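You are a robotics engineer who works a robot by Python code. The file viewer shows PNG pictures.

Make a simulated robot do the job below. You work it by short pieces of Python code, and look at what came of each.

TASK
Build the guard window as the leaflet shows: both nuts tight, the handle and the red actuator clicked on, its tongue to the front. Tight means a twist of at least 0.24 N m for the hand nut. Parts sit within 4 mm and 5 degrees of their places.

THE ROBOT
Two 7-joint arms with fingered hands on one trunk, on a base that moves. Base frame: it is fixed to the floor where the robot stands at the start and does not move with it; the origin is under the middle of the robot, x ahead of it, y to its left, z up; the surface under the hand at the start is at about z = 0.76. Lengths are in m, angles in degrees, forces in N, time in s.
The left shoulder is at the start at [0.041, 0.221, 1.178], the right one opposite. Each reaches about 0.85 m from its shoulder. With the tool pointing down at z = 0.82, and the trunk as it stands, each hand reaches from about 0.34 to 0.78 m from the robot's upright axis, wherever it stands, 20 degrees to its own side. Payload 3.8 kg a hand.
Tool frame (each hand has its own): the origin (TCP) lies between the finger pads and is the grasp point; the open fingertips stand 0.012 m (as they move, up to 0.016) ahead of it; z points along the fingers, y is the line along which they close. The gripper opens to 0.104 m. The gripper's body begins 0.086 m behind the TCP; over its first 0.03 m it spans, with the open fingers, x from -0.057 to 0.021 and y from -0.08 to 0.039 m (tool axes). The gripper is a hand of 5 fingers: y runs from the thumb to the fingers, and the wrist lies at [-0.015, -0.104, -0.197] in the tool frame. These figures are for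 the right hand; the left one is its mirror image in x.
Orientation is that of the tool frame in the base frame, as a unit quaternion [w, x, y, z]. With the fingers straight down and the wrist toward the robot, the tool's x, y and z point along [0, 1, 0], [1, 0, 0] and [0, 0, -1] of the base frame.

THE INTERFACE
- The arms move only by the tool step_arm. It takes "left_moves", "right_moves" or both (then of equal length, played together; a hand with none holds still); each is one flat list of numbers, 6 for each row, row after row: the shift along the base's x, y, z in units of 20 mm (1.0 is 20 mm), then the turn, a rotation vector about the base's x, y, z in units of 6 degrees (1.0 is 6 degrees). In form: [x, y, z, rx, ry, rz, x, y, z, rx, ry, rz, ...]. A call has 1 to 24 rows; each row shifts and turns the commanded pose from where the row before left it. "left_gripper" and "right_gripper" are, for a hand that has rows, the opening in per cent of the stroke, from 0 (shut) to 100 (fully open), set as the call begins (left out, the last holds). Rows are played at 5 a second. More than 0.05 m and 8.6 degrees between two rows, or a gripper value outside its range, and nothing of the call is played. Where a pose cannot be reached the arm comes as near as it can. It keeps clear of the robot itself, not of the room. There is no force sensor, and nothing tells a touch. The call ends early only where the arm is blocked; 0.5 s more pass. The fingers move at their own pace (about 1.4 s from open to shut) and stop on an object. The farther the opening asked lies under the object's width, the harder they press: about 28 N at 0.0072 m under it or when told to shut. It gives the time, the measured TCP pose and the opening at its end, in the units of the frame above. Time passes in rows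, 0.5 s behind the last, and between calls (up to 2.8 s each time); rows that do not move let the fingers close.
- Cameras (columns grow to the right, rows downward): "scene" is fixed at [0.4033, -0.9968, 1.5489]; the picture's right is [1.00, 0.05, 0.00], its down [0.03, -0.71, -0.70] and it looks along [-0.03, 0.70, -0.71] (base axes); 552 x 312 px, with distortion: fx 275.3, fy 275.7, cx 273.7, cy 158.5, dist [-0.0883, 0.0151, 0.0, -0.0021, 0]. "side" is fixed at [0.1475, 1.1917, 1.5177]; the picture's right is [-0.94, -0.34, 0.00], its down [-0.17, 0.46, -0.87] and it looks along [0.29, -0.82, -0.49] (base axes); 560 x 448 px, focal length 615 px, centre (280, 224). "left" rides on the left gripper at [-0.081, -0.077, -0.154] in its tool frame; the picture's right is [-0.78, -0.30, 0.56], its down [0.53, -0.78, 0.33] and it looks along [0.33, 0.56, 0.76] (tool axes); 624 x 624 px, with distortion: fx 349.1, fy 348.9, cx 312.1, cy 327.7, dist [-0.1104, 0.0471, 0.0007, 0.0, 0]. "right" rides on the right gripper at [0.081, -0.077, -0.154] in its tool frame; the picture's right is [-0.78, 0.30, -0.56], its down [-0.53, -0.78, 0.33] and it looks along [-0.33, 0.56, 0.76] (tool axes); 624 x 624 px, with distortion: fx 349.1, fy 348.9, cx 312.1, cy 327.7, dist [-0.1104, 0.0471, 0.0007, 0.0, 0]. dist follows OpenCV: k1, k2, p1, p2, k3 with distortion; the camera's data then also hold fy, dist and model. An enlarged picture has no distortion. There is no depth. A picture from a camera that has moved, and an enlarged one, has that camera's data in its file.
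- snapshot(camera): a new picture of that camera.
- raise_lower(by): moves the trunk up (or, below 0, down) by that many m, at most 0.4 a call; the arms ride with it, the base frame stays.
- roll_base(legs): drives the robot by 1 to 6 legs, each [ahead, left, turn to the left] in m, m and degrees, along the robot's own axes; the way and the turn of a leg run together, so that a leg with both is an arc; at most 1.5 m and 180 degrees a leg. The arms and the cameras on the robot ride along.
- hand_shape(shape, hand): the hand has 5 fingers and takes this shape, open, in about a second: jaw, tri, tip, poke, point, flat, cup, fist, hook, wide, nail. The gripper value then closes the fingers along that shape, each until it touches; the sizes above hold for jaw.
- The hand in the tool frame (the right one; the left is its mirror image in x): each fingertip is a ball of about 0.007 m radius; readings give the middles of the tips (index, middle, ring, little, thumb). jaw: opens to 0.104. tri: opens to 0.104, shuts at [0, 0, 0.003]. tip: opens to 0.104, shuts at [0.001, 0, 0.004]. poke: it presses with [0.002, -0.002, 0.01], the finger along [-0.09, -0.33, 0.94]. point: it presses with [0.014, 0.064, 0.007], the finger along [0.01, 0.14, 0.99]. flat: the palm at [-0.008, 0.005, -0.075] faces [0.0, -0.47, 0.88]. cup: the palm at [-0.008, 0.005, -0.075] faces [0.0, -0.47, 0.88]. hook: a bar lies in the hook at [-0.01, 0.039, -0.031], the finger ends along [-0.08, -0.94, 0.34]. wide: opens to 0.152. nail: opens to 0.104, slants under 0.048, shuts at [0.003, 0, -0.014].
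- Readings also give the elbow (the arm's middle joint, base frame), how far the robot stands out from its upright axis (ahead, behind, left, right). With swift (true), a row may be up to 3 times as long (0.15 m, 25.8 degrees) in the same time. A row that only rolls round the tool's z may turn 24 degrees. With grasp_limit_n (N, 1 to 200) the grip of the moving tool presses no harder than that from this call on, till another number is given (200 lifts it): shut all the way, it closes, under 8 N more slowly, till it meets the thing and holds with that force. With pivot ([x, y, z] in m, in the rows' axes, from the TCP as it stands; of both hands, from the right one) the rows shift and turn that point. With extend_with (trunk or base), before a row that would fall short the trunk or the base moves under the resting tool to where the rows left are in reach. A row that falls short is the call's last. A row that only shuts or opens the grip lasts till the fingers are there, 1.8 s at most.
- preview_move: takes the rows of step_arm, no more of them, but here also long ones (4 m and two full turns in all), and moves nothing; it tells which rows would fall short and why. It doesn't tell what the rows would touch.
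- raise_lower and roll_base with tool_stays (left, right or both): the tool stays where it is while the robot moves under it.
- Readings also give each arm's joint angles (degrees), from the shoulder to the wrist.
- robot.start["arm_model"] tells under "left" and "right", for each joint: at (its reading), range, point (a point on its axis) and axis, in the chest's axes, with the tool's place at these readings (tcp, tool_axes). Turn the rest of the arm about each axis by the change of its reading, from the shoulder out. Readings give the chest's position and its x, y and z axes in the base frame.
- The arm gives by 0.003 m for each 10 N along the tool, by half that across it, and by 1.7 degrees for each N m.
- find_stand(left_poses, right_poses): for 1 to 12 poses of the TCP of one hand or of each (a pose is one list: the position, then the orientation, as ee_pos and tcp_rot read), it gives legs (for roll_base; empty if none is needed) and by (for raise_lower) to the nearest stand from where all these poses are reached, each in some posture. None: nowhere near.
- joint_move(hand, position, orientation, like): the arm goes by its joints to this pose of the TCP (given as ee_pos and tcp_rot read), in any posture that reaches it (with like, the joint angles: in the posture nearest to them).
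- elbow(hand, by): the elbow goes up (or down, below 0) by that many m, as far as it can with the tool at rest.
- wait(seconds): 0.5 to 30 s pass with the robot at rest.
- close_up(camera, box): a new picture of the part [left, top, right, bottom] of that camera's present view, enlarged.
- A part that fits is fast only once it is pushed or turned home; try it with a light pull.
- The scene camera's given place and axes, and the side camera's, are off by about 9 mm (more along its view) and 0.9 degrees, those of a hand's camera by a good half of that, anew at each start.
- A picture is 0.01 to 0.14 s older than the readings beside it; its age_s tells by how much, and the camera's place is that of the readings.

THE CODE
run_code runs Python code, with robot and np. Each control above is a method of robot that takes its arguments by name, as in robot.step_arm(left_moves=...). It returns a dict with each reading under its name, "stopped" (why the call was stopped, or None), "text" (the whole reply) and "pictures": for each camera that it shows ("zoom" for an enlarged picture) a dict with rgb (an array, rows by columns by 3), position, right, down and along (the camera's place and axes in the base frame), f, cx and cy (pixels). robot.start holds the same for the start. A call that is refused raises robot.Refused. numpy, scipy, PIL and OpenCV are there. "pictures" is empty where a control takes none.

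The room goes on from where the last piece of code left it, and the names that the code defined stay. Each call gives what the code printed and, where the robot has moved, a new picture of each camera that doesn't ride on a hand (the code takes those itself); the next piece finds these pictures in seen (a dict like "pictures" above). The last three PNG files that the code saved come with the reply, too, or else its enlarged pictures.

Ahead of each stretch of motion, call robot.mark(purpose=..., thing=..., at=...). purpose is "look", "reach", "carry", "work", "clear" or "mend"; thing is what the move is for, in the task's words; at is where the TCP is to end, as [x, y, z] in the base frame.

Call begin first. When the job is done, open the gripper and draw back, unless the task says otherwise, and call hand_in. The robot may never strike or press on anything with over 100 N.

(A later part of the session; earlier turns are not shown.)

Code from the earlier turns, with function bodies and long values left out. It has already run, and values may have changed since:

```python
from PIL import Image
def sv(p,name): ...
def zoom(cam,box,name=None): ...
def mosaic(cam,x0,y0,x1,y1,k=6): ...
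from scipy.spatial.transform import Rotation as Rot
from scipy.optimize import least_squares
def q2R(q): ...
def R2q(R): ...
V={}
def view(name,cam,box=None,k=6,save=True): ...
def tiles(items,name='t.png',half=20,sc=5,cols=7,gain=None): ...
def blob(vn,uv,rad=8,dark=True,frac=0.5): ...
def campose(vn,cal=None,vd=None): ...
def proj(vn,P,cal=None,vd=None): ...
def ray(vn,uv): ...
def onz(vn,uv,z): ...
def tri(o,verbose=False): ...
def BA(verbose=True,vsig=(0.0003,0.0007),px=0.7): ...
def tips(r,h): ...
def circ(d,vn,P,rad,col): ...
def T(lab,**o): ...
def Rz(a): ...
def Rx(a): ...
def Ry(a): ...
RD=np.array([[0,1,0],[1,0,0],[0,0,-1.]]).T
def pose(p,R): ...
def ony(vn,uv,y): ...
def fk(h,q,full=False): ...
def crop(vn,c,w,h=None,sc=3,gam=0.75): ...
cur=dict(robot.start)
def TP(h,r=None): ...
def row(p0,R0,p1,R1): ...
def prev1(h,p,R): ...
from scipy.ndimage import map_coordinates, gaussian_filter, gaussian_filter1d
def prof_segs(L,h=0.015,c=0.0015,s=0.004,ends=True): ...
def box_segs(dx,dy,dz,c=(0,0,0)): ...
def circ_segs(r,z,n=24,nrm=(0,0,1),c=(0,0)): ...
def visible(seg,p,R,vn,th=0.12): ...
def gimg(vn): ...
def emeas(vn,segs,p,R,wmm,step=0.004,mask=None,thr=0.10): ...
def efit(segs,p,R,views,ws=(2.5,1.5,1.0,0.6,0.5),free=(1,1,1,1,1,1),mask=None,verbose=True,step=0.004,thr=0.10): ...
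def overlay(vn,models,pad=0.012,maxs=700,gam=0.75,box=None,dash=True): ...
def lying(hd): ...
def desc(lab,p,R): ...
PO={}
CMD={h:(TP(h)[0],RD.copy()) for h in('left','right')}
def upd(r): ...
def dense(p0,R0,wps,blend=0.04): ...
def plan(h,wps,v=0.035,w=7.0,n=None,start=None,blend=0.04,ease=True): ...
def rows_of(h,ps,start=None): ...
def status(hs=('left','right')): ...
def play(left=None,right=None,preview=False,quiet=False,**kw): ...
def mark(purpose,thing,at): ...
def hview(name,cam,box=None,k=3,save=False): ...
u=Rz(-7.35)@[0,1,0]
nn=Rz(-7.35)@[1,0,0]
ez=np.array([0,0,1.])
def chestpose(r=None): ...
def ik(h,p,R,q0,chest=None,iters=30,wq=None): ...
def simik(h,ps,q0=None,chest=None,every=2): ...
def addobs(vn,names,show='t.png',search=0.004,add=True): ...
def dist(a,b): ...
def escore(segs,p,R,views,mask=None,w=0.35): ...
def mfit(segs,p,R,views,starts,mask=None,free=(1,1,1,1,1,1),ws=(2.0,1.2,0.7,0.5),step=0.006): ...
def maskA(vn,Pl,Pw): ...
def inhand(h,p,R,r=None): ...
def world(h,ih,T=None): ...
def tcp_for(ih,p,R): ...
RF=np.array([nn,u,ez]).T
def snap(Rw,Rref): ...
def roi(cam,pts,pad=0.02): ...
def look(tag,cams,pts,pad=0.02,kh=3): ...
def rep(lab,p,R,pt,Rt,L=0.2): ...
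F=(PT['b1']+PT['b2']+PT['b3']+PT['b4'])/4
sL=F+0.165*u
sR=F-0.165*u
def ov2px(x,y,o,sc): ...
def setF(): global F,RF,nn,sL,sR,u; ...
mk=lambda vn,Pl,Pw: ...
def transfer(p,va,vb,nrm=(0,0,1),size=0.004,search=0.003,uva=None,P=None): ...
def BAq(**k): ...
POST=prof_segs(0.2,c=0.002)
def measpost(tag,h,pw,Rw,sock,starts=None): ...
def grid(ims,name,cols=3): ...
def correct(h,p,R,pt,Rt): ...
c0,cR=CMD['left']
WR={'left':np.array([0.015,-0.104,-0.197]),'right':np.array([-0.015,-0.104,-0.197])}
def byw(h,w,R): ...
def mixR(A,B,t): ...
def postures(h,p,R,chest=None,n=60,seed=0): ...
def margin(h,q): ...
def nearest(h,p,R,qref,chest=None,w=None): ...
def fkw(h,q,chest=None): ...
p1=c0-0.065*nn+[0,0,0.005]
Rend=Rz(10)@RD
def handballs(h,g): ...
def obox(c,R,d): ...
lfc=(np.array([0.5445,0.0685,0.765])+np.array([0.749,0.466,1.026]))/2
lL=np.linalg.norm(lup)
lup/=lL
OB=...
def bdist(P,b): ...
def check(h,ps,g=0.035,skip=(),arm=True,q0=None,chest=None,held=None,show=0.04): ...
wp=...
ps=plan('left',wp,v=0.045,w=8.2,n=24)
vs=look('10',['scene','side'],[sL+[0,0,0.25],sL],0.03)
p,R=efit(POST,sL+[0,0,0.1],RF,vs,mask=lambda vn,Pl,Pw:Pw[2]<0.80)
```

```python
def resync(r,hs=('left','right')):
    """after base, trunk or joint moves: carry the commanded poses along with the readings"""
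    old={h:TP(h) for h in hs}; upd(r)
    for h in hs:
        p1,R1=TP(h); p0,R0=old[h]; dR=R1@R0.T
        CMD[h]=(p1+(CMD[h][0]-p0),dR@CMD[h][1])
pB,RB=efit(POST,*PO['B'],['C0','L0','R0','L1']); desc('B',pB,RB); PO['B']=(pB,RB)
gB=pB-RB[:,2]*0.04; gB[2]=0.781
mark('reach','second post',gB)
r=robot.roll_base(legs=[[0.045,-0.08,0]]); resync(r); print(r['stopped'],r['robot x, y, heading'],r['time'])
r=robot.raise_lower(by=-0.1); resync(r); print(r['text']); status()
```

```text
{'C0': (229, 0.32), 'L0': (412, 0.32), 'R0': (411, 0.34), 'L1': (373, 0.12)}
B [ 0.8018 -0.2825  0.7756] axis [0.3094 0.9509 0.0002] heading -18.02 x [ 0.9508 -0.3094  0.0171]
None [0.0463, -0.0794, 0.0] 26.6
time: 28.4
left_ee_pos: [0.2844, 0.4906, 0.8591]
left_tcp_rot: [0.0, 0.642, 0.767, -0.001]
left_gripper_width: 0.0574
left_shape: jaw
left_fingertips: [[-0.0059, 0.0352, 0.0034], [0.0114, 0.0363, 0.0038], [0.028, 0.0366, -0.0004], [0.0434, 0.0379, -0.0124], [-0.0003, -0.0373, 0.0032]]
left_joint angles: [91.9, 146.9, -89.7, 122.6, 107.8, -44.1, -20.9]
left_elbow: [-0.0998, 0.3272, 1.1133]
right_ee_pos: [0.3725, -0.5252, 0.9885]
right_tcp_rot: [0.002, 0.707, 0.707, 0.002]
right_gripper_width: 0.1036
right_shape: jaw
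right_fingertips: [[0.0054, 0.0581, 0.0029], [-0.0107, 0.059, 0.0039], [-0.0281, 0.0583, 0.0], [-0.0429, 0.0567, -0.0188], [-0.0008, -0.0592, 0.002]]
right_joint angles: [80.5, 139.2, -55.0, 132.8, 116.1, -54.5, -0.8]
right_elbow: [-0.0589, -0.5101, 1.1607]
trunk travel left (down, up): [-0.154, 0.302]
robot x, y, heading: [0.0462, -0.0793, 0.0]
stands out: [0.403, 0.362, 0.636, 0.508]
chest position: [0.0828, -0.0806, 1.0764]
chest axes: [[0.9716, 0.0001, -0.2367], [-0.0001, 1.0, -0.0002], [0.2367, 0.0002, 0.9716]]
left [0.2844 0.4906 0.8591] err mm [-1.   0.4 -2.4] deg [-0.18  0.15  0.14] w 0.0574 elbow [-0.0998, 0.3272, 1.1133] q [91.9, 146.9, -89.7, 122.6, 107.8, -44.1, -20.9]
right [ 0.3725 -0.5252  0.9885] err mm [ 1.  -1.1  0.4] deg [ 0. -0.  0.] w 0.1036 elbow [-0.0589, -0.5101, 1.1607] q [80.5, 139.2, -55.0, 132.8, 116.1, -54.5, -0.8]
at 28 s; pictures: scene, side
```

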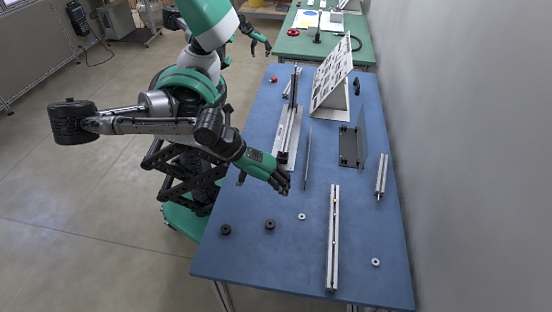

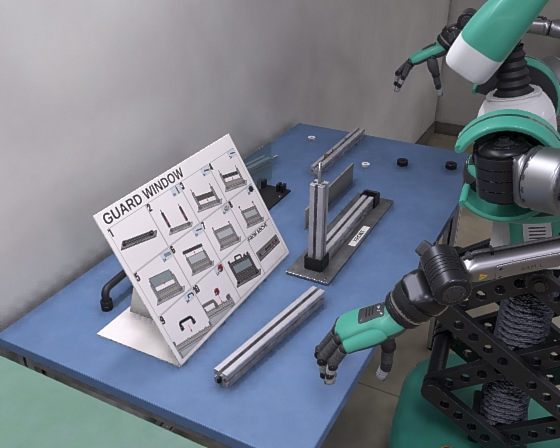

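```python
RgB=Rz(-18.0)@RD
gB=pB-RB[:,2]*0.04+0.001*(Rz(-18)@[1,0,0]); gB[2]=0.781
wB=[(gB+[-0.1,-0.06,0.17],Rz(-14)@RD,0.1),(gB+[0,0,0.1],RgB,0.04),(gB+[0,0,0.05],RgB)]
ps=plan('right',wB+[(gB,RgB)]); play(None,ps,preview=True); qB=check('right',ps,g=0.032,show=0.06)
def chest_at(dz,base=None,hd=0):
    z=1.1816+dz; tilt=max(0,6.25-dz*70.8); b=np.array(list(base if base is not None else cur['robot x, y, heading'][:2])+[0])
    return b+Rz(hd)@np.array([0.0015+(tilt-6.25)*0.00471,0,z]),Rz(hd)@Ry(tilt)
for lab,Rp in [('+n',np.array([-ez,u,nn]).T),('-u',np.array([-ez,nn,-u]).T),('+u',np.array([-ez,-nn,u]).T)]:
    for dz in (-0.105,0,0.1):
        for zz in (0.19,0.14):
            q,e,pts=nearest('right',sR+[0,0,zz],Rp,qB,chest_at(dz)); print(lab,dz,zz,q.round(0),round(e*1e3,1),'elbow',pts[3].round(2))
```

```text
18 rows; every row is in reach
right fingertips at the last pose, as now bent (base frame): [[0.848, -0.335, 0.776], [0.844, -0.351, 0.775], [0.839, -0.367, 0.779], [0.832, -0.381, 0.798], [0.735, -0.304, 0.778]]
clear: {'table': (9, 17, 'hand0'), 'wall': (16, 15, 'hand2'), 'pane': (10, 17, 'hand28')} | q_end [-66. 147.  55.  68.  71. -43.  70.] min margin 0 err 21.8
+n -0.105 0.19 [ -49.  143.   -1.  144.  -75. -101.   51.] 57.4 elbow [ 0.34 -0.48  1.15]
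+n -0.105 0.14 [ -59.  145.    3.  144.  -70. -104.   46.] 37.9 elbow [ 0.36 -0.47  1.11]
+n 0 0.19 [-65. 139.   8. 144. -61. -91.  47.] 5.1 elbow [ 0.31 -0.49  1.22]
+n 0 0.14 [-66. 147.   5. 140. -58. -93.  54.] 12.4 elbow [ 0.33 -0.46  1.22]
+n 0.1 0.19 [-66. 147.   2. 136. -56. -78.  63.] 40.8 elbow [ 0.29 -0.46  1.35]
+n 0.1 0.14 [-66. 147.   1. 133. -56. -71.  67.] 63.7 elbow [ 0.29 -0.46  1.35]
-u -0.105 0.19 [ -36.  147.   63.  142.   69. -115.   57.] 74.7 elbow [ 0.33 -0.44  1.23]
-u -0.105 0.14 [ -46.  147.   60.  140.   62. -115.   61.] 76.5 elbow [ 0.35 -0.44  1.19]
-u 0 0.19 [ -66.  147.   58.  134.   47. -115.   59.] 78.6 elbow [ 0.34 -0.44  1.24]
-u 0 0.14 [ -66.  147.   53.  135.   47. -115.   65.] 101.8 elbow [ 0.34 -0.44  1.24]
-u 0.1 0.19 [-66. 147.  44. 134.  46. -99.  68.] 118.5 elbow [ 0.3  -0.44  1.37]
-u 0.1 0.14 [-66. 147.  39. 133.  43. -91.  71.] 132.3 elbow [ 0.3  -0.44  1.36]
+u -0.105 0.19 [-66.  98.  71. 115. 164. -82. 172.] 15.5 elbow [ 0.19 -0.59  1.07]
+u -0.105 0.14 [-66. 101.  62. 113. 164. -81. 164.] 16.1 elbow [ 0.2  -0.58  1.07]
+u 0 0.19 [ -61.  142.   14.   90. -154.  -95.  122.] 0.0 elbow [ 0.31 -0.47  1.24]
+u 0 0.14 [ -66.  147.   10.   87. -150.  -94.  116.] 7.9 elbow [ 0.33 -0.46  1.23]
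+u 0.1 0.19 [ -66.  147.    6.   94. -149.  -81.  116.] 47.7 elbow [ 0.3  -0.46  1.36]
+u 0.1 0.14 [ -66.  147.    4.   97. -149.  -73.  114.] 69.6 elbow [ 0.29 -0.46  1.36]
at 28 s; pictures: scene, side
```

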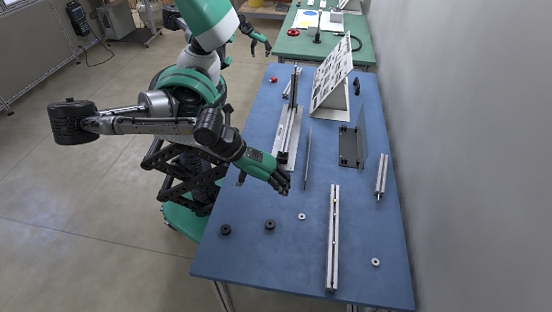

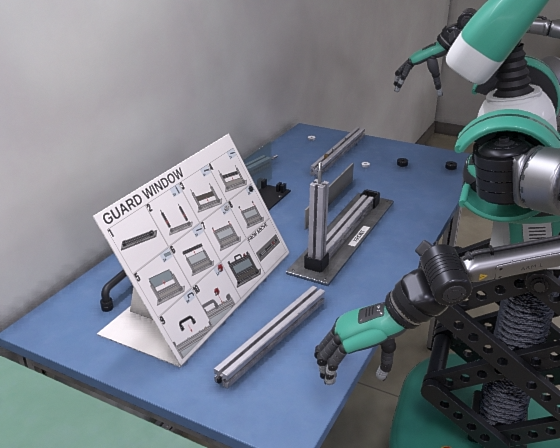

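```python
qref=np.array([80,50,-100,90,0,-60,0.])
print(nearest('right',gB,RgB,qref)[0].round(0))
for lab,Rp in [('+n',np.array([-ez,u,nn]).T),('-u',np.array([-ez,nn,-u]).T),('+u',np.array([-ez,-nn,u]).T)]:
    for dz in (-0.105,0,0.1):
        for zz in (0.19,0.14):
            q,e,pts=nearest('right',sR+[0,0,zz],Rp,qref,chest_at(dz)); print(lab,dz,zz,q.round(0),round(e*1e3,1),'elbow',pts[3].round(2))
    ps=plan('right',wB+[(gB,RgB,0),(gB+[0,0,0.13],RgB),(sR+[0.05,-0.03,0.24],mixR(RgB,Rp,0.8)),(sR+[0,0,0.19],Rp),(sR+[0,0,0.14],Rp)]); play(None,ps,preview=True)
```

```text
[ 81.  28. -63.  58.  38. -66.  48.]
+n -0.105 0.19 [  19.   86.  -61.  144. -101.  -52.   50.] 57.4 elbow [ 0.14 -0.59  1.02]
+n -0.105 0.14 [ 12.  82. -60. 144. -97. -52.  40.] 37.8 elbow [ 0.13 -0.59  1.  ]
+n 0 0.19 [ 14.  80. -65. 144. -79. -46.  30.] 5.0 elbow [ 0.11 -0.58  1.1 ]
+n 0 0.14 [  67.   73. -125.  137.  -78.  -60.   35.] 0.0 elbow [ 0.17 -0.57  1.11]
+n 0.1 0.19 [  65.   61. -131.  124.  -77.  -66.   42.] 0.0 elbow [ 0.19 -0.55  1.2 ]
+n 0.1 0.14 [  60.   54. -132.  113.  -78.  -71.   47.] 0.0 elbow [ 0.21 -0.52  1.17]
41 rows; right hand would fall short: row 17, 18, 19, 20, 21 (row 17: joint 4 at its end (1 is at the shoulder); short by 0.049 m and 14.0 degrees; the last pose is in reach with the trunk moved by 0.1 m; with extend_with the robot looks for a place from which the rows are in reach)
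right fingertips at the last pose, as now bent (base frame): [[0.436, -0.168, 0.902], [0.438, -0.167, 0.919], [0.434, -0.167, 0.936], [0.414, -0.166, 0.951], [0.42, -0.284, 0.908]]
-u -0.105 0.19 [  19.  -12.  -50.  117. -106. -104.  -41.] 0.0 elbow [ 0.17 -0.22  0.79]
-u -0.105 0.14 [  13.  -10.  -49.  113. -106. -103.  -31.] 0.0 elbow [ 0.14 -0.23  0.78]
-u 0 0.19 [   8.   -9.  -45.  102. -100. -103.  -20.] 0.0 elbow [ 0.11 -0.23  0.89]
-u 0 0.14 [   6.   -8.  -43.   95.  -99. -102.  -11.] 0.0 elbow [ 0.11 -0.24  0.89]
-u 0.1 0.19 [   5.   -9.  -42.   81.  -93. -103.   -1.] 0.0 elbow [ 0.11 -0.24  1.  ]
-u 0.1 0.14 [   7.   -9.  -42.   70.  -90. -104.    9.] 0.0 elbow [ 0.11 -0.24  1.  ]
36 rows; every row is in reach
right fingertips at the last pose, as now bent (base frame): [[0.483, -0.235, 0.902], [0.484, -0.237, 0.919], [0.484, -0.233, 0.936], [0.485, -0.214, 0.951], [0.367, -0.219, 0.908]]
+u -0.105 0.19 [ 92.  76. -92. 108.  -6.  88. -12.] 0.0 elbow [ 0.22 -0.58  1.05]
+u -0.105 0.14 [ 88.  74. -96. 104.  -9.  88. -19.] 0.0 elbow [ 0.23 -0.57  1.04]
+u 0 0.19 [  80.   63. -102.   90.   -8.   90.  -27.] 0.0 elbow [ 0.24 -0.55  1.13]
+u 0 0.14 [  75.   59. -105.   83.   -9.   91.  -33.] 0.0 elbow [ 0.25 -0.53  1.11]
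+u 0.1 0.19 [  83.   37. -144.   64. -163.  -98.  126.] 0.0 elbow [ 0.3  -0.46  1.23]
+u 0.1 0.14 [  73.   31. -143.   51. -161. -103.  123.] 0.0 elbow [ 0.3  -0.44  1.18]
48 rows; right hand would fall short: row 17, 18, 19, 20, 21, 23 (row 17: joint 3, 6 at its end (1 is at the shoulder); short by 0.007 m and 4.0 degrees; another posture of the arm reaches the last pose; with extend_with the robot looks for a place from which the rows are in reach)
right fingertips at the last pose, as now bent (base frame): [[0.368, -0.214, 0.902], [0.368, -0.213, 0.919], [0.367, -0.217, 0.936], [0.366, -0.236, 0.951], [0.484, -0.231, 0.908]]
at 28 s; pictures: scene, side
```

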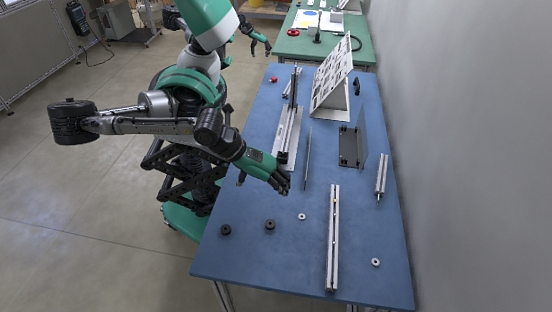

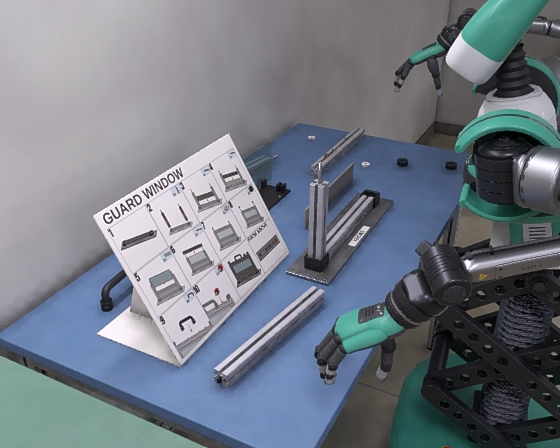

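```python
nB=Rz(-18)@[1,0,0]
RgB=Rot.from_rotvec(np.radians(6)*nB).as_matrix()@Rz(-18.0)@RD; print(RgB[:,2])
gB=pB-RB[:,2]*0.045+0.0015*nB; gB[2]=0.781
wB=[(gB+[-0.1,-0.07,0.17],mixR(RD,RgB,0.8),0.1),(gB+[0,-0.005,0.11],RgB,0.03),(gB+[0,0,0.05],RgB)]
ps=plan('right',wB+[(gB,RgB)]); check('right',ps,g=0.031,arm=False,show=0.06)
ps=plan('right',wB,v=0.04); ps+=[ps[-1]]
mark('reach','second post',gB)
play(None,ps,right_gripper=46); print(cur['right_fingertips'],cur['chest position'])
hview('R11','right',[-30,-30,654,654],k=3); Image.fromarray(V['R11']['rgb']).resize((1000,1000)).save('t.png')
vs=look('11',['scene','side'],[gB,gB+[-0.1,0,0.2],pB+[0,0.1,0]],0.06)
grid([crop(vn,np.array(V[vn]['rgb'].shape[1::-1])/2,V[vn]['rgb'].shape[1]/2,V[vn]['rgb'].shape[0]/2,sc=1) for vn in vs],'t2.png')
```

```text
[ 0.0323  0.0994 -0.9945]
clear: {'table': (8, 17, 'hand6'), 'wall': (18, 14, 'hand2'), 'pane': (23, 17, 'hand28')} | q_end [ 80. 139. -55. 133. 116. -54.  -1.] min margin 1000000000 err 0.0
t 31.9 16 rows
right [ 0.7897 -0.3279  0.8302] err mm [ 0.4 -2.1 -0.8] deg [-0.04  0.29  0.17] w 0.0474 elbow [0.3702, -0.4211, 0.9651] q [76.5, 27.8, -45.1, 62.2, 34.7, -71.4, 41.0]
[[0.0069, 0.0307, 0.0042], [-0.0103, 0.0311, 0.0042], [-0.0266, 0.0306, -0.0003], [-0.0422, 0.0338, -0.0124], [-0.001, -0.0321, 0.003]] [0.0839, -0.0799, 1.0779]
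at 32 s; pictures: scene, side, t.png, t2.png
```

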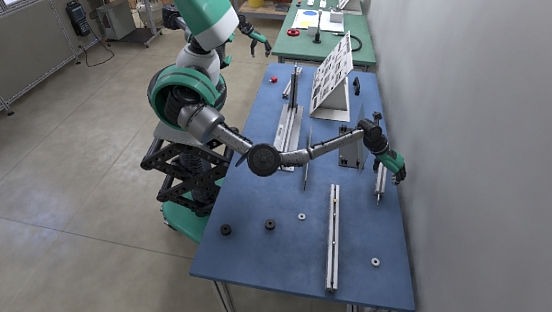

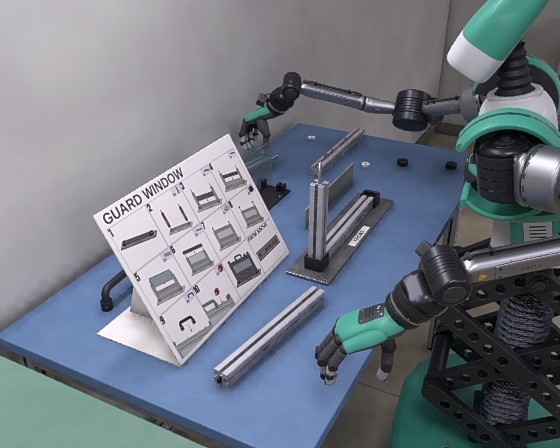

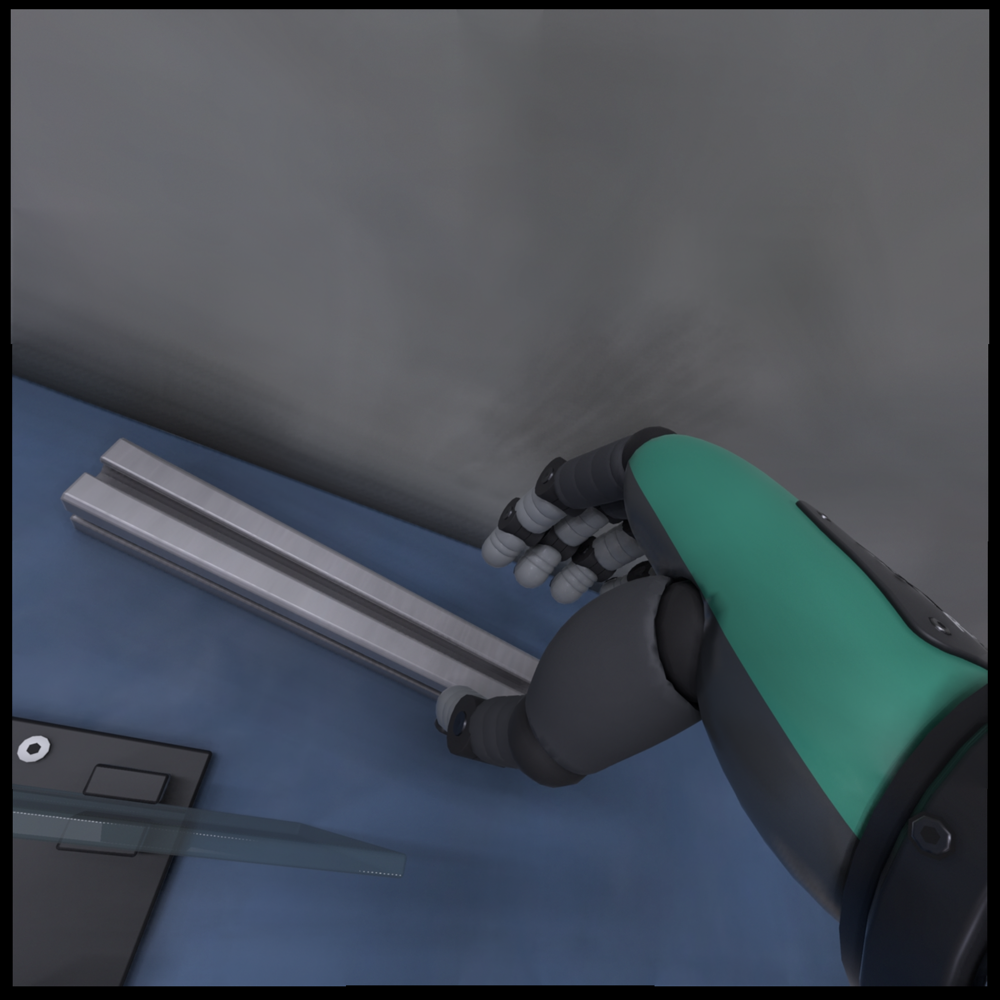

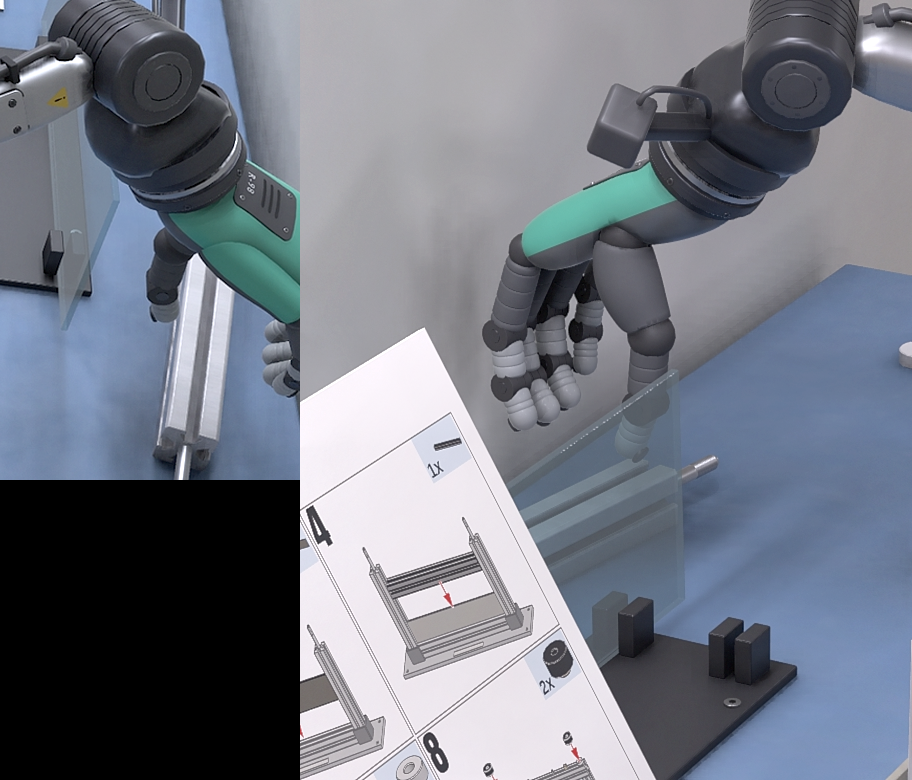

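```python
def prof_segs(L,h=0.015,c=0.002,s=0.0041):
    S=[]; e3=np.array([0,0,1.])
    for a in range(4):
        n=Rz(90*a)@[1,0,0]; t=Rz(90*a)@[0,1,0]
        for sg in(-1,1):
            dn=(n+sg*t)/np.sqrt(2)
            S.append((h*n+sg*(h-c)*t-e3*L/2,h*n+sg*(h-c)*t+e3*L/2,[n,dn],'long'))
            q=(h-0.0002)*n+sg*s*t
            S.append((q-e3*L/2,q+e3*L/2,[n],'long'))
            for e in (-1,1): S.append(((h-0.0002)*n+sg*(s+0.0005)*t+e*e3*(L/2-0.0002),(h-0.0002)*n+sg*(h-c)*t+e*e3*(L/2-0.0002),[n,e*e3],'end'))
    return S
POST=prof_segs(0.2); MID=prof_segs(0.299); TOP=prof_segs(0.36); BOT=prof_segs(0.299)
def emeas(vn,segs,p,R,wmm,step=0.004,mask=None,thr=0.06):
    """vectorised edge search"""
    v=V[vn]; G=gimg(vn); H,W=G[0].shape; cp,cR=campose(vn)
    PL=[];DL=[];WT=[];SI=[]
    for si,sg in enumerate(segs):
        if not visible(sg,p,R,vn): continue
        Ls=np.linalg.norm(sg[1]-sg[0]); n=max(1,int(Ls/step)) if sg[3]!='end' else 3
        for t in (np.arange(n)+0.5)/n:
            Pl=sg[0]+t*(sg[1]-sg[0])
            if mask is not None and mask(vn,Pl,p+R@Pl): continue
            PL.append(Pl); DL.append((sg[1]-sg[0])/Ls*min(0.002,Ls/n/2)); WT.append(3.0 if sg[3]=='end' else 1.0); SI.append(si)
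    if not PL: return []
    PL=np.array(PL);DL=np.array(DL);WT=np.array(WT);SI=np.array(SI); Pw=PL@R.T+p; depth=(Pw-cp)@cR[:,2]
    ok=depth>0.04; 
    if 'occ' in v and len(v['occ']):
        d=Pw-cp; Ld=np.linalg.norm(d,axis=1); d/=Ld[:,None]; c=v['occ'][:,:3]-cp; tt=d@c.T
        ok&=~(((c*c).sum(1)[None]-tt**2<v['occ'][:,3]**2)&(tt<Ld[:,None]+0.003)&(tt>0.03)).any(1)
    a=proj(vn,Pw); tt=proj(vn,Pw+DL@R.T)-a; ppm=v['f']/np.maximum(depth,0.04)*1e-3; lt=np.linalg.norm(tt,axis=1)
    w=np.maximum(1.5,wmm*ppm); ok&=(lt>0.15*ppm*np.linalg.norm(DL,axis=1)*1e3)&(a[:,0]>w+8)&(a[:,0]<W-w-8)&(a[:,1]>w+8)&(a[:,1]<H-w-8)
    if not ok.any(): return []
    PL,WT,SI,a,tt,ppm,lt,w=[x[ok] for x in(PL,WT,SI,a,tt,ppm,lt,w)]
    tt/=lt[:,None]; nrm=np.stack([-tt[:,1],tt[:,0]],1); wm=np.ceil(w.max()); s=np.arange(-wm-2,wm+2.01,0.5); k=np.linspace(-1,1,5)
    xy=a[:,None,None]+s[None,:,None,None]*nrm[:,None,None]+(k[None,:]*np.minimum(lt,8)[:,None])[:,None,:,None]*tt[:,None,None]
    pr=np.stack([map_coordinates(g,[xy[...,1],xy[...,0]],order=1,mode='nearest').mean(2) for g in G],2)
    mag=np.linalg.norm(np.gradient(pr,0.5,axis=1),axis=2)/np.sqrt(3)
    pk=np.zeros(mag.shape,bool); pk[:,1:-1]=(mag[:,1:-1]>mag[:,:-2])&(mag[:,1:-1]>=mag[:,2:]); pk&=(np.abs(s)[None]<=w[:,None])&(mag>thr)
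    sc=np.where(pk,np.sqrt(mag)*np.exp(-0.5*(s[None]/(0.7*w[:,None]))**2),0); i=np.clip(sc.argmax(1),1,len(s)-2); j=np.arange(len(i))
    den=mag[j,i-1]-2*mag[j,i]+mag[j,i+1]; off=s[i]+np.where(den<0,0.25*(mag[j,i-1]-mag[j,i+1])/np.minimum(den,-1e-9),0)
    return [(SI[m],PL[m],a[m]+off[m]*nrm[m],nrm[m],ppm[m],WT[m],mag[m,i[m]]) for m in np.where(sc.max(1)>0)[0]]
def efit(segs,p,R,views,ws=(2.5,1.5,1.0,0.6,0.5),free=(1,1,1,1,1,1),mask=None,verbose=True,step=0.004,thr=0.06,ax=None,prior=0.02):
    p=np.array(p,float); free=np.array(free,bool); ax=np.eye(3) if ax is None else ax
    for w in ws:
        Ms={vn:emeas(vn,segs,p,R,w,mask=mask,step=step,thr=thr) for vn in views}; Ms={k:m for k,m in Ms.items() if m}
        A={vn:[np.array([m[i] for m in M]) for i in range(1,7)] for vn,M in Ms.items()}
        Wt={vn:np.sqrt(a[4]*np.minimum(a[3],5)/3*np.minimum(a[5]/0.3,1)) for vn,a in A.items()}
        def mv(y):
            x=np.zeros(6); x[free]=y; return p+ax@x[:3]*1e-3,Rot.from_rotvec(ax@x[3:]*1e-2).as_matrix()@R
        def res(y,split=False):
            pp,RR=mv(y); r={vn:((proj(vn,a[0]@RR.T+pp)-a[1])*a[2]).sum(1)/a[3] for vn,a in A.items()}
            if split: return r
            fs=max(0.15,w/4)
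            return np.concatenate([Wt[vn]*np.sign(r[vn])*fs*np.sqrt(np.log1p((r[vn]/fs)**2)) for vn in A]+[y*prior])
        s=least_squares(res,np.zeros(free.sum()),max_nfev=15)
        rs=res(s.x,True); p,R=mv(s.x)
    if verbose: print({vn:(len(r),round(float(np.median(np.abs(r))),2)) for vn,r in rs.items()})
    return p,R
def escore(segs,p,R,views,mask=None,w=0.35):
    return sum(sum(m[5]*min(m[4],5)/3*min(m[6]/0.5,1) for m in emeas(vn,segs,p,R,w,mask=mask)) for vn in views)
def mfit(segs,p,R,views,n=10,sp=(1.5,1.5,1.5,1,1,1),mask=None,free=(1,1,1,1,1,1),ws=(2.0,1.2,0.7,0.5),step=0.006,ax=None,prior=0.02):
    rs=np.random.RandomState(1); out=[]; A=np.eye(3) if ax is None else ax
    for i in range(n):
        d=rs.randn(6)*sp*np.array(free)*(i>0)
        try: pp,RR=efit(segs,np.array(p)+A@d[:3]*1e-3,Rot.from_rotvec(A@np.radians(d[3:])).as_matrix()@R,views,ws=ws,free=free,mask=mask,verbose=False,step=step,ax=ax,prior=prior)
        except Exception as e: continue
        out.append((escore(segs,pp,RR,views,mask),pp,RR))
    out.sort(key=lambda o:-o[0]); print('scores',[(round(o[0]),round(np.linalg.norm(o[1]-out[0][1])*1e3,1)) for o in out[:6]])
    return efit(segs,out[0][1],out[0][2],views,ws=(0.6,0.5),free=free,mask=mask,ax=ax,prior=prior)
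def setocc(vn):
    r=V[vn]['r']; O=[]
    for h in('left','right'):
        g=(r[h+'_fingertips'][0][1]-r[h+'_fingertips'][4][1])/2; B=handballs(h,g)[:-2]; B[:,3]+=0.003; p,R=TP(h,r); O.append(np.c_[B[:,:3]@R.T+p,B[:,3]])
    V[vn]['occ']=np.vstack(O)
_hv=hview
def hview(name,cam,box=None,k=3,save=False):
    v=view(name,cam,box,k,save); U,_,Wt=np.linalg.svd(v['R']); v['R']=U@Wt; v['r']=dict(cur); setocc(name); return v
for vn in ['R11','C11','S11','L8','C8','S8','C10','S10']: setocc(vn)
addobs('R11',['r4'],search=0.005,show=None)
p,R=mfit(POST,pB,RB,['R11'],free=(1,1,0,0,0,1),sp=(2,2,0,0,0,1)); desc('B in R11',p,R); desc('B',pB,RB)
overlay('R11',[(POST,p,R)],maxs=900).save('t.png')
# retrospective checks on the first post
p8,R8=mfit(POST,sL+[0,0,0.129],RF,['C8','S8','L8'],mask=lambda vn,Pl,Pw:Pw[2]<0.7985); rep('L8',p8,R8,sL+[0,0,0.1],RF)
p8,R8=mfit(POST,sL+[0,0,0.1],RF,['C10','S10'],mask=lambda vn,Pl,Pw:Pw[2]<0.80); rep('stand',p8,R8,sL+[0,0,0.1],RF)
```

```text
r4 d mm [-0.1 -0.6] r 1.8 | 
scores [(426, np.float64(0.0)), (411, np.float64(0.0)), (411, np.float64(0.0)), (411, np.float64(0.0)), (411, np.float64(0.0)), (352, np.float64(0.1))]
{'R11': (352, 0.13)}
B in R11 [ 0.8015 -0.282   0.7756] axis [0.3066 0.9518 0.0002] heading -17.86 x [ 0.9517 -0.3066  0.0171]
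B [ 0.8018 -0.2825  0.7756] axis [0.3094 0.9509 0.0002] heading -18.02 x [ 0.9508 -0.3094  0.0171]
scores [(703, np.float64(0.0)), (697, np.float64(0.1)), (692, np.float64(0.1)), (677, np.float64(0.8)), (673, np.float64(0.6)), (670, np.float64(0.6))]
{'C8': (212, 0.69), 'S8': (410, 0.27), 'L8': (111, 0.08)}
L8 centre n,u,z [-0.18  0.28 29.18] rot n,u,z [ 0.23  0.15 -1.19] end- [-0.44  0.69 29.19] end+ [ 0.08 -0.12 29.18]
scores [(465, np.float64(0.0)), (461, np.float64(0.0)), (456, np.float64(2.5)), (455, np.float64(2.5)), (455, np.float64(2.5)), (451, np.float64(0.6))]
{'C10': (229, 0.67), 'S10': (373, 0.25)}
stand centre n,u,z [-0.42  0.55  0.56] rot n,u,z [ 0.57  0.17 -1.41] end- [-0.7   1.55  0.56] end+ [-0.14 -0.46  0.55]
at 32 s; pictures: t.png
```

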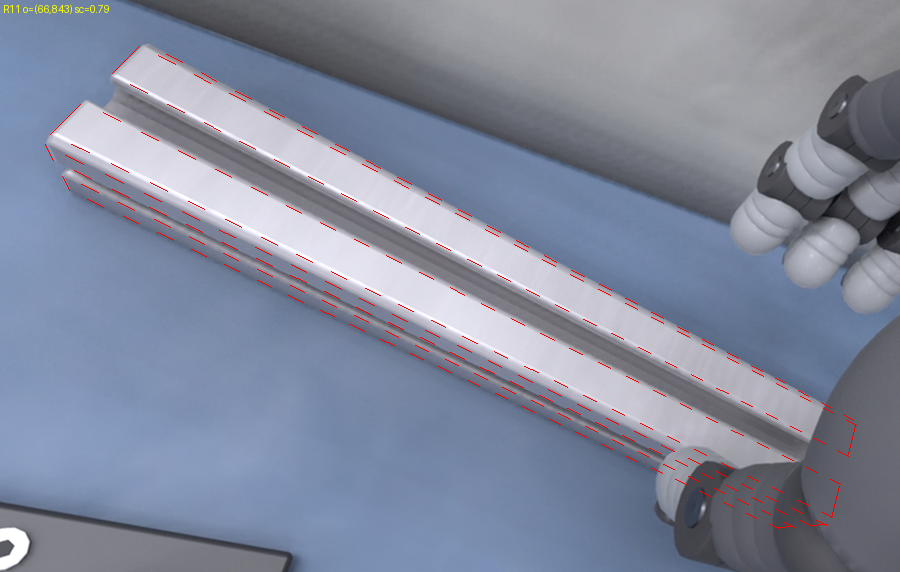

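```python
PO['B']=(p,R)
play(None,plan('right',[(gB+[-0.0004,0.001,0.0005],RgB)],v=0.02))
play(None,[CMD['right']],right_gripper=0); print(cur['right_fingertips'])
hview('R12','right',[-30,150,420,560],k=3)
p,R=mfit(POST,*PO['B'],['R12'],free=(1,1,1,1,1,1),sp=(2,2,0.5,0.5,0.5,2),n=16,prior=0.3); desc('B',p,R)
overlay('R12',[(POST,p,R)],maxs=900).save('t.png'); ihB=inhand('right',p,R); print(ihB)
```

```text
t 33.3 4 rows
right [ 0.7899 -0.3274  0.7799] err mm [ 1.  -2.6 -1.6] deg [-0.04  0.29  0.17] w 0.0474 elbow [0.3675, -0.4169, 0.9495] q [73.5, 27.5, -47.5, 59.8, 34.0, -65.6, 42.5]
t 35.6 1 rows
right [ 0.7902 -0.3255  0.78  ] err mm [ 1.3 -0.7 -1.5] deg [-0.02  0.46  0.02] w 0.0207 elbow [0.3675, -0.4169, 0.9495] q [73.6, 27.3, -47.6, 59.8, 33.9, -65.7, 42.6]
[[0.0088, 0.0174, 0.0045], [-0.0109, 0.017, 0.0032], [-0.0276, 0.0163, -0.0001], [-0.0422, 0.0147, -0.0128], [0.0032, -0.02, 0.0017]]
scores [(192, np.float64(0.0)), (152, np.float64(11.8)), (151, np.float64(12.7)), (136, np.float64(10.4)), (126, np.float64(8.9)), (121, np.float64(9.7))]
{'R12': (187, 0.18)}
B [ 0.8025 -0.2852  0.7827] axis [0.3792 0.9252 0.0117] heading -22.28 x [ 0.9223 -0.3789  0.0761]
(array([ 0.0422, -0.0008,  0.0016]), array([[-0.0668, -0.0955,  0.9932],
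       [ 0.9936,  0.0842,  0.0749],
       [-0.0908,  0.9919,  0.0893]]))
at 36 s; pictures: scene, side, t.png
```

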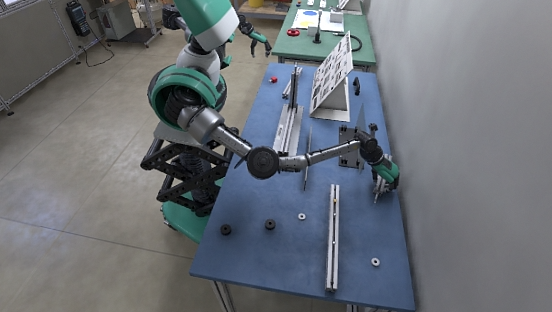

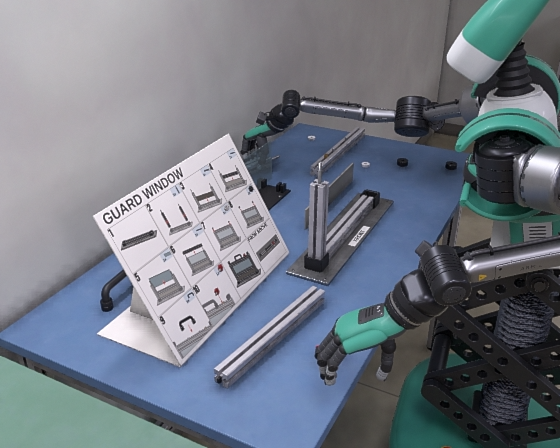

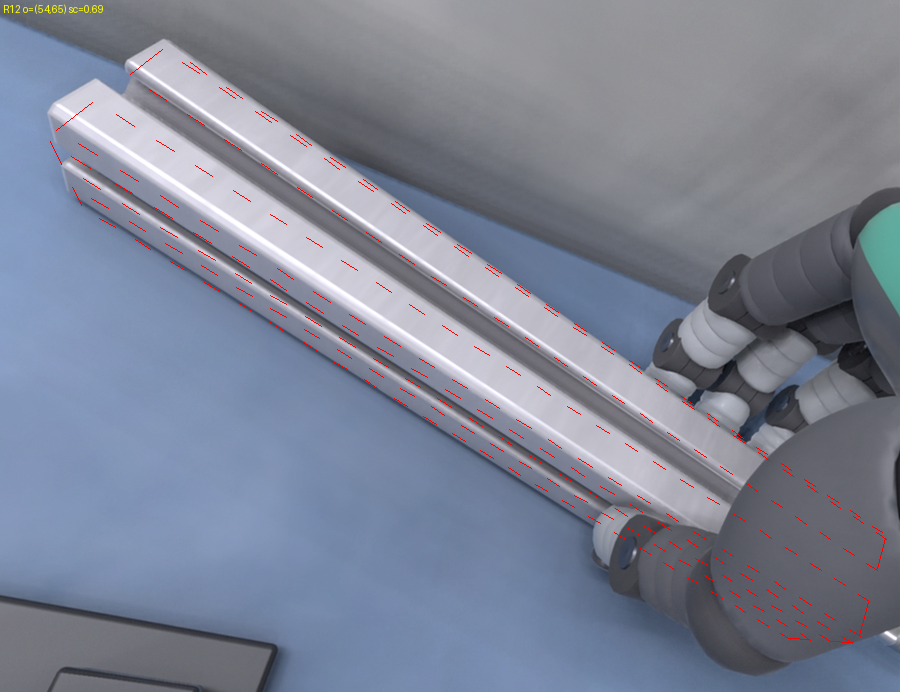

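```python
p0,R0=PO['B']; dR=Rz(-6); p0=gB*[1,1,0]+dR@(p0-gB*[1,1,0])-0.002*nB
p,R=mfit(POST,p0,dR@R0,['R12'],free=(1,1,0,0,0,1),sp=(2,2,0,0,0,1.5),n=16); desc('B',p,R)
overlay('R12',[(POST,p,R)],maxs=900).save('t.png')
R=R@Rx(180)   # local +z toward the stud
ihB=inhand('right',p,R); print(ihB)
heldB=np.array([[x,y,z] for x in(-.015,.015) for y in(-.015,.015) for z in np.linspace(-.1,.1,9)]+[[0,0,0.15]])@ihB[1].T+ihB[0]
RBup=snap(np.array([-ez,u,nn]).T@ihB[1],RF)
tpB,tRB=tcp_for(ihB,sR+[0,0,0.1+0.05],RBup); print(tpB,tRB, tpB+tRB@WR['right'])
c0,cR=CMD['right']
mid=np.array([0.62,-0.36,0.96])
ps1=plan('right',[(c0+[-0.006,-0.003,0.15],cR,0.03),(mid,mixR(cR,tRB,0.3))],v=0.035)
q=check('right',ps1,g=0.02,held=heldB,q0=cur['right_joint angles'],show=0.05); play(None,ps1,preview=True)
st=(mid+[0,0,0.15],ps1[-1][1])
ps2=plan('right',[(tpB+[0.03,-0.01,0.05],tRB,0.04),(tpB,tRB)],start=st)
q=check('right',ps2,g=0.02,held=heldB,q0=q,chest=chest_at(0.045),show=0.05)
```

```text
scores [(291, np.float64(0.0)), (227, np.float64(1.9)), (222, np.float64(5.0)), (221, np.float64(3.4)), (219, np.float64(4.1)), (217, np.float64(5.0))]
{'R12': (275, 0.19)}
B [ 0.8093 -0.28    0.7756] axis [0.3979 0.9174 0.0002] heading -23.45 x [ 0.9173 -0.3979  0.0171]
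(array([0.0485, 0.0042, 0.0093]), array([[-0.0922,  0.1031, -0.9904],
       [ 0.9952, -0.0245, -0.0952],
       [-0.0341, -0.9944, -0.1004]]))
[ 0.4204 -0.2222  0.9685] [[-0.114   0.1509  0.982 ]
 [-0.0784  0.984  -0.1603]
 [-0.9904 -0.0952 -0.1004]] [ 0.213  -0.2918  1.013 ]
clear: {'table': (20, 0, 'held'), 'wall': (12, 0, 'held'), 'pane': (20, 7, 'held')} | q_end [ 66.  66. -40. 125.  39. -78.  34.] min margin 19 err 0.0
11 rows; every row is in reach
right fingertips at the last pose, as now bent (base frame): [[0.639, -0.353, 0.957], [0.639, -0.37, 0.964], [0.638, -0.386, 0.972], [0.634, -0.396, 0.988], [0.602, -0.363, 0.95]]
clear: {'base': (20, 15, 'held')} | q_end [ 14.  77. -68. 143. -62. -44.  16.] min margin 0 err 12.7
at 36 s; pictures: scene, side, t.png
```

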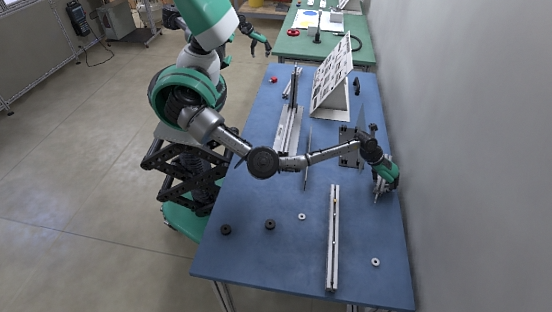

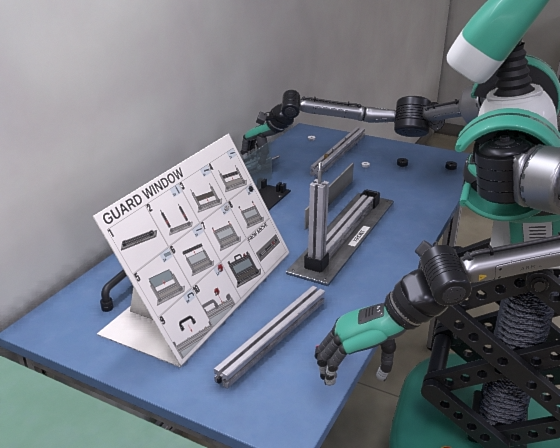

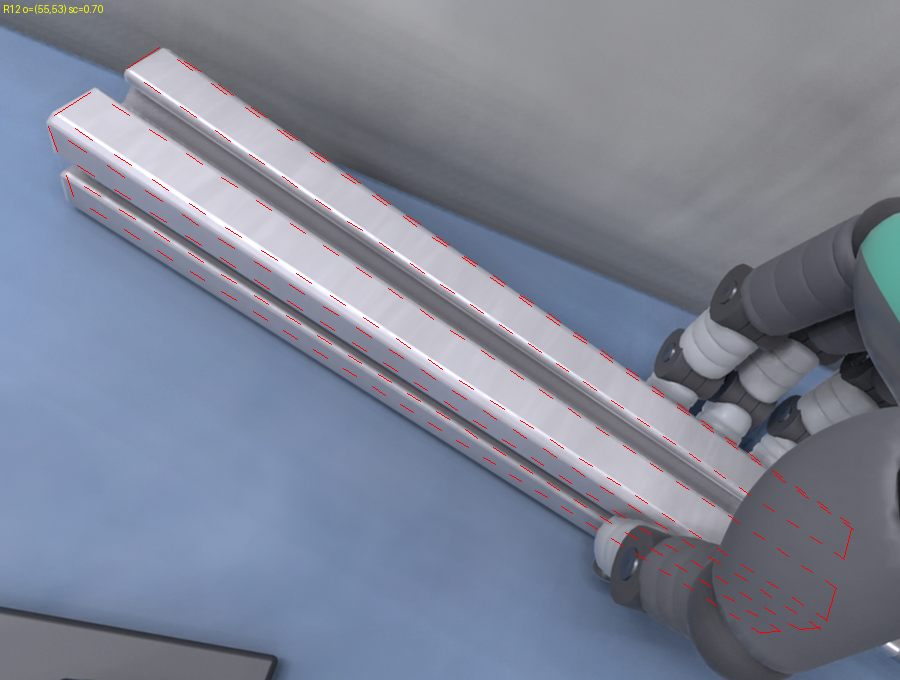

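```python
mark('carry','second post',tpB-[0,0,0.05])
ps1=plan('right',[(c0+[-0.004,-0.002,0.16],cR,0.03),(np.array([0.60,-0.33,0.99]),mixR(cR,tRB,0.35))],v=0.033)
check('right',ps1,g=0.02,held=heldB,show=0.05)
play(None,ps1); print(cur['right_fingertips'])
r=robot.raise_lower(by=0.195,tool_stays='right'); resync(r); print(r['stopped'],r['time'],r['chest position'],r['chest axes']); status()
hview('R13','right',[-30,100,420,560],k=3)
pw,Rw=world('right',ihB)
vs=look('13',['scene','side'],[pw+0.15*Rw[:,2],pw-0.1*Rw[:,2]],0.04)
p,R=mfit(POST,pw,Rw,['R13']+vs,sp=(2,2,3,2,2,2),n=24); ihB2=inhand('right',p,R); print(ihB2)
grid([overlay(vn,[(POST,p,R)],maxs=600) for vn in ['R13']+vs],'t.png')
```

```text
clear: {'table': (18, 0, 'held'), 'wall': (11, 0, 'held'), 'pane': (25, 0, 'hand27')} | q_end [ 71.  64. -42. 130.  38. -83.  32.] min margin 14 err 0.0
t 38.8 13 rows
right [ 0.601  -0.3324  0.9893] err mm [ 1.  -2.4 -0.7] deg [-0.32  0.27 -0.06] w 0.0204 elbow [0.2542, -0.5537, 1.0088] q [71.2, 64.3, -41.6, 130.1, 38.0, -83.7, 31.2]
[[0.0085, 0.0169, 0.0049], [-0.0109, 0.017, 0.0032], [-0.0275, 0.0154, 0.0007], [-0.0424, 0.0154, -0.012], [0.0006, -0.0201, 0.0016]]
None 42.5 [0.0243, -0.0799, 1.278] [[0.9995, 0.0001, -0.0322], [-0.0001, 1.0, 0.0001], [0.0322, -0.0001, 0.9995]]
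left [0.2848 0.4897 1.0507] err mm [ 0.5 -0.7 -2.8] deg [-0.19  0.31  0.14] w 0.0574 elbow [-0.1079, 0.3651, 1.3499] q [69.5, 135.5, -86.8, 119.2, 105.6, -35.0, -11.8]
right [ 0.6002 -0.3313  0.9873] err mm [ 1.  -2.4 -0.7] deg [-0.32  0.27 -0.06] w 0.0207 elbow [0.1965, -0.5371, 1.1622] q [45.7, 58.5, -61.2, 112.5, 9.1, -59.3, 45.8]
scores [(813, np.float64(0.0)), (785, np.float64(0.7)), (769, np.float64(1.3)), (734, np.float64(2.3)), (719, np.float64(2.9)), (679, np.float64(9.5))]
{'R13': (340, 0.16), 'C13': (160, 0.19), 'S13': (278, 0.21)}
(array([0.044 , 0.0025, 0.0063]), array([[-0.113 ,  0.1244, -0.9858],
       [ 0.9934,  0.0332, -0.1097],
       [ 0.0191, -0.9917, -0.1273]]))
at 42 s; pictures: scene, side, t.png
```

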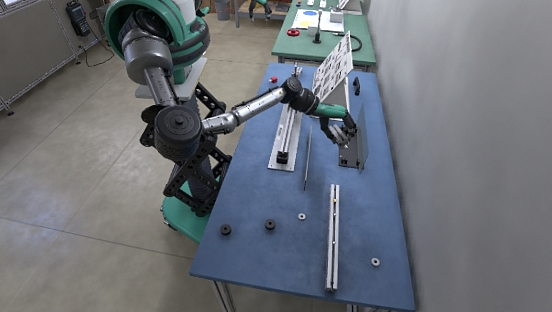

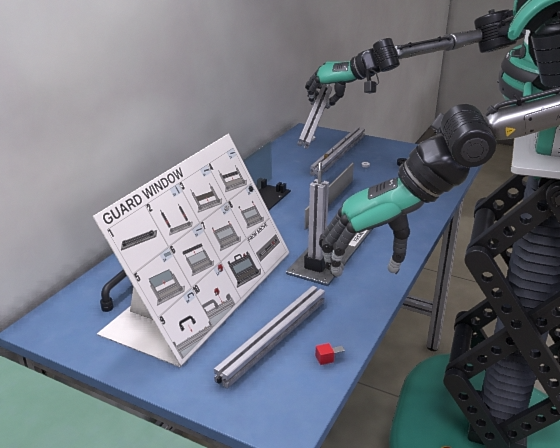

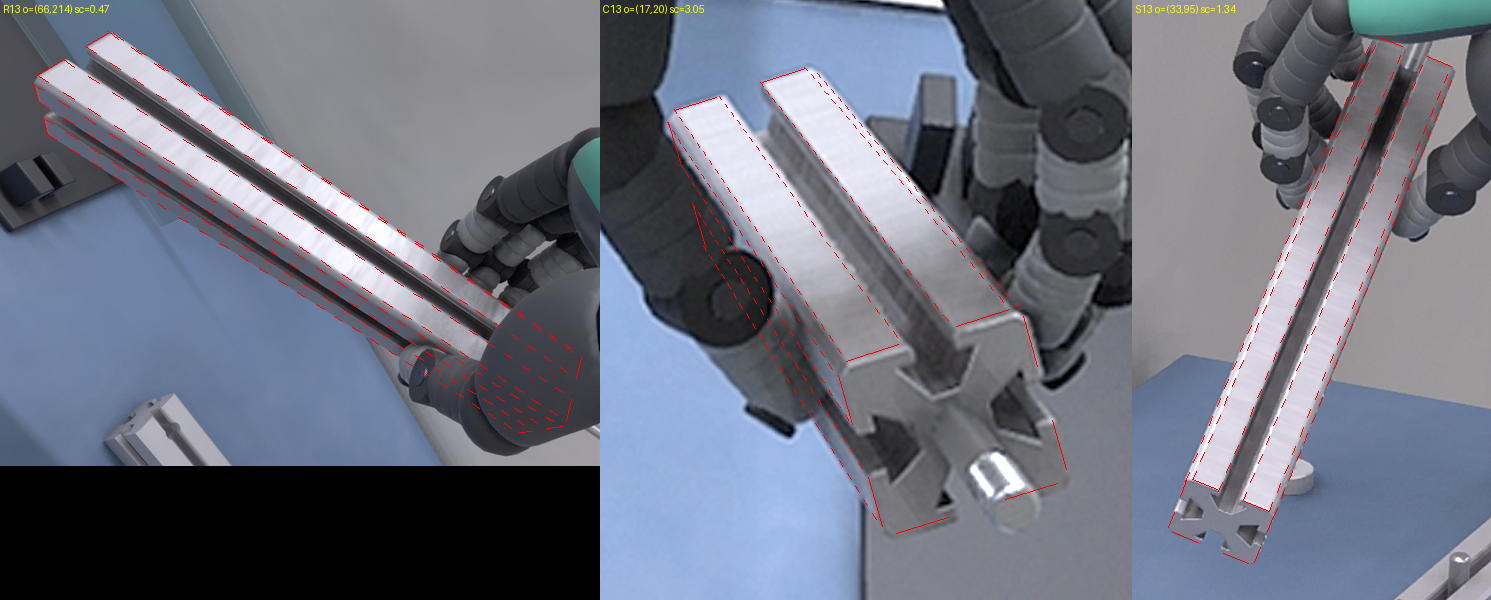

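```python
ihB=ihB2
heldB=np.array([[x,y,z] for x in(-.015,.015) for y in(-.015,.015) for z in np.linspace(-.1,.1,9)]+[[0,0,0.15]])@ihB[1].T+ihB[0]
RBup=snap(np.array([-ez,u,nn]).T@ihB[1],RF)
tpB,tRB=tcp_for(ihB,sR+[0,0,0.1+0.044],RBup)
ps2=plan('right',[(tpB+[0.025,-0.005,0.035],tRB,0.03),(tpB,tRB)],w=6.5); ps2+=[ps2[-1]]*3
lp=plan('left',[([0.27,0.51,0.87],None)],n=10)
check('right',ps2,g=0.02,held=heldB,show=0.06)
t=robot.preview_move(right_moves=rows_of('right',ps2))['text']; print(t); print(robot.preview_move(left_moves=rows_of('left',lp))['text'])
```

```text
clear: {'table': (53, 15, 'held'), 'base': (14, 15, 'held'), 'kick': (43, 7, 'held')} | q_end [ 28.  72. -85. 131. -70. -42.  27.] min margin 10 err 0.0
every row is in reach
right fingertips at the last pose, as now bent (base frame): [[0.431, -0.208, 0.95], [0.432, -0.207, 0.966], [0.431, -0.206, 0.983], [0.42, -0.204, 1.0], [0.425, -0.244, 0.959]]
every row is in reach
left fingertips at the last pose, as now bent (base frame): [[0.306, 0.51, 0.865], [0.304, 0.527, 0.865], [0.301, 0.543, 0.869], [0.301, 0.559, 0.881], [0.234, 0.503, 0.867]]
at 42 s; pictures: scene, side
```

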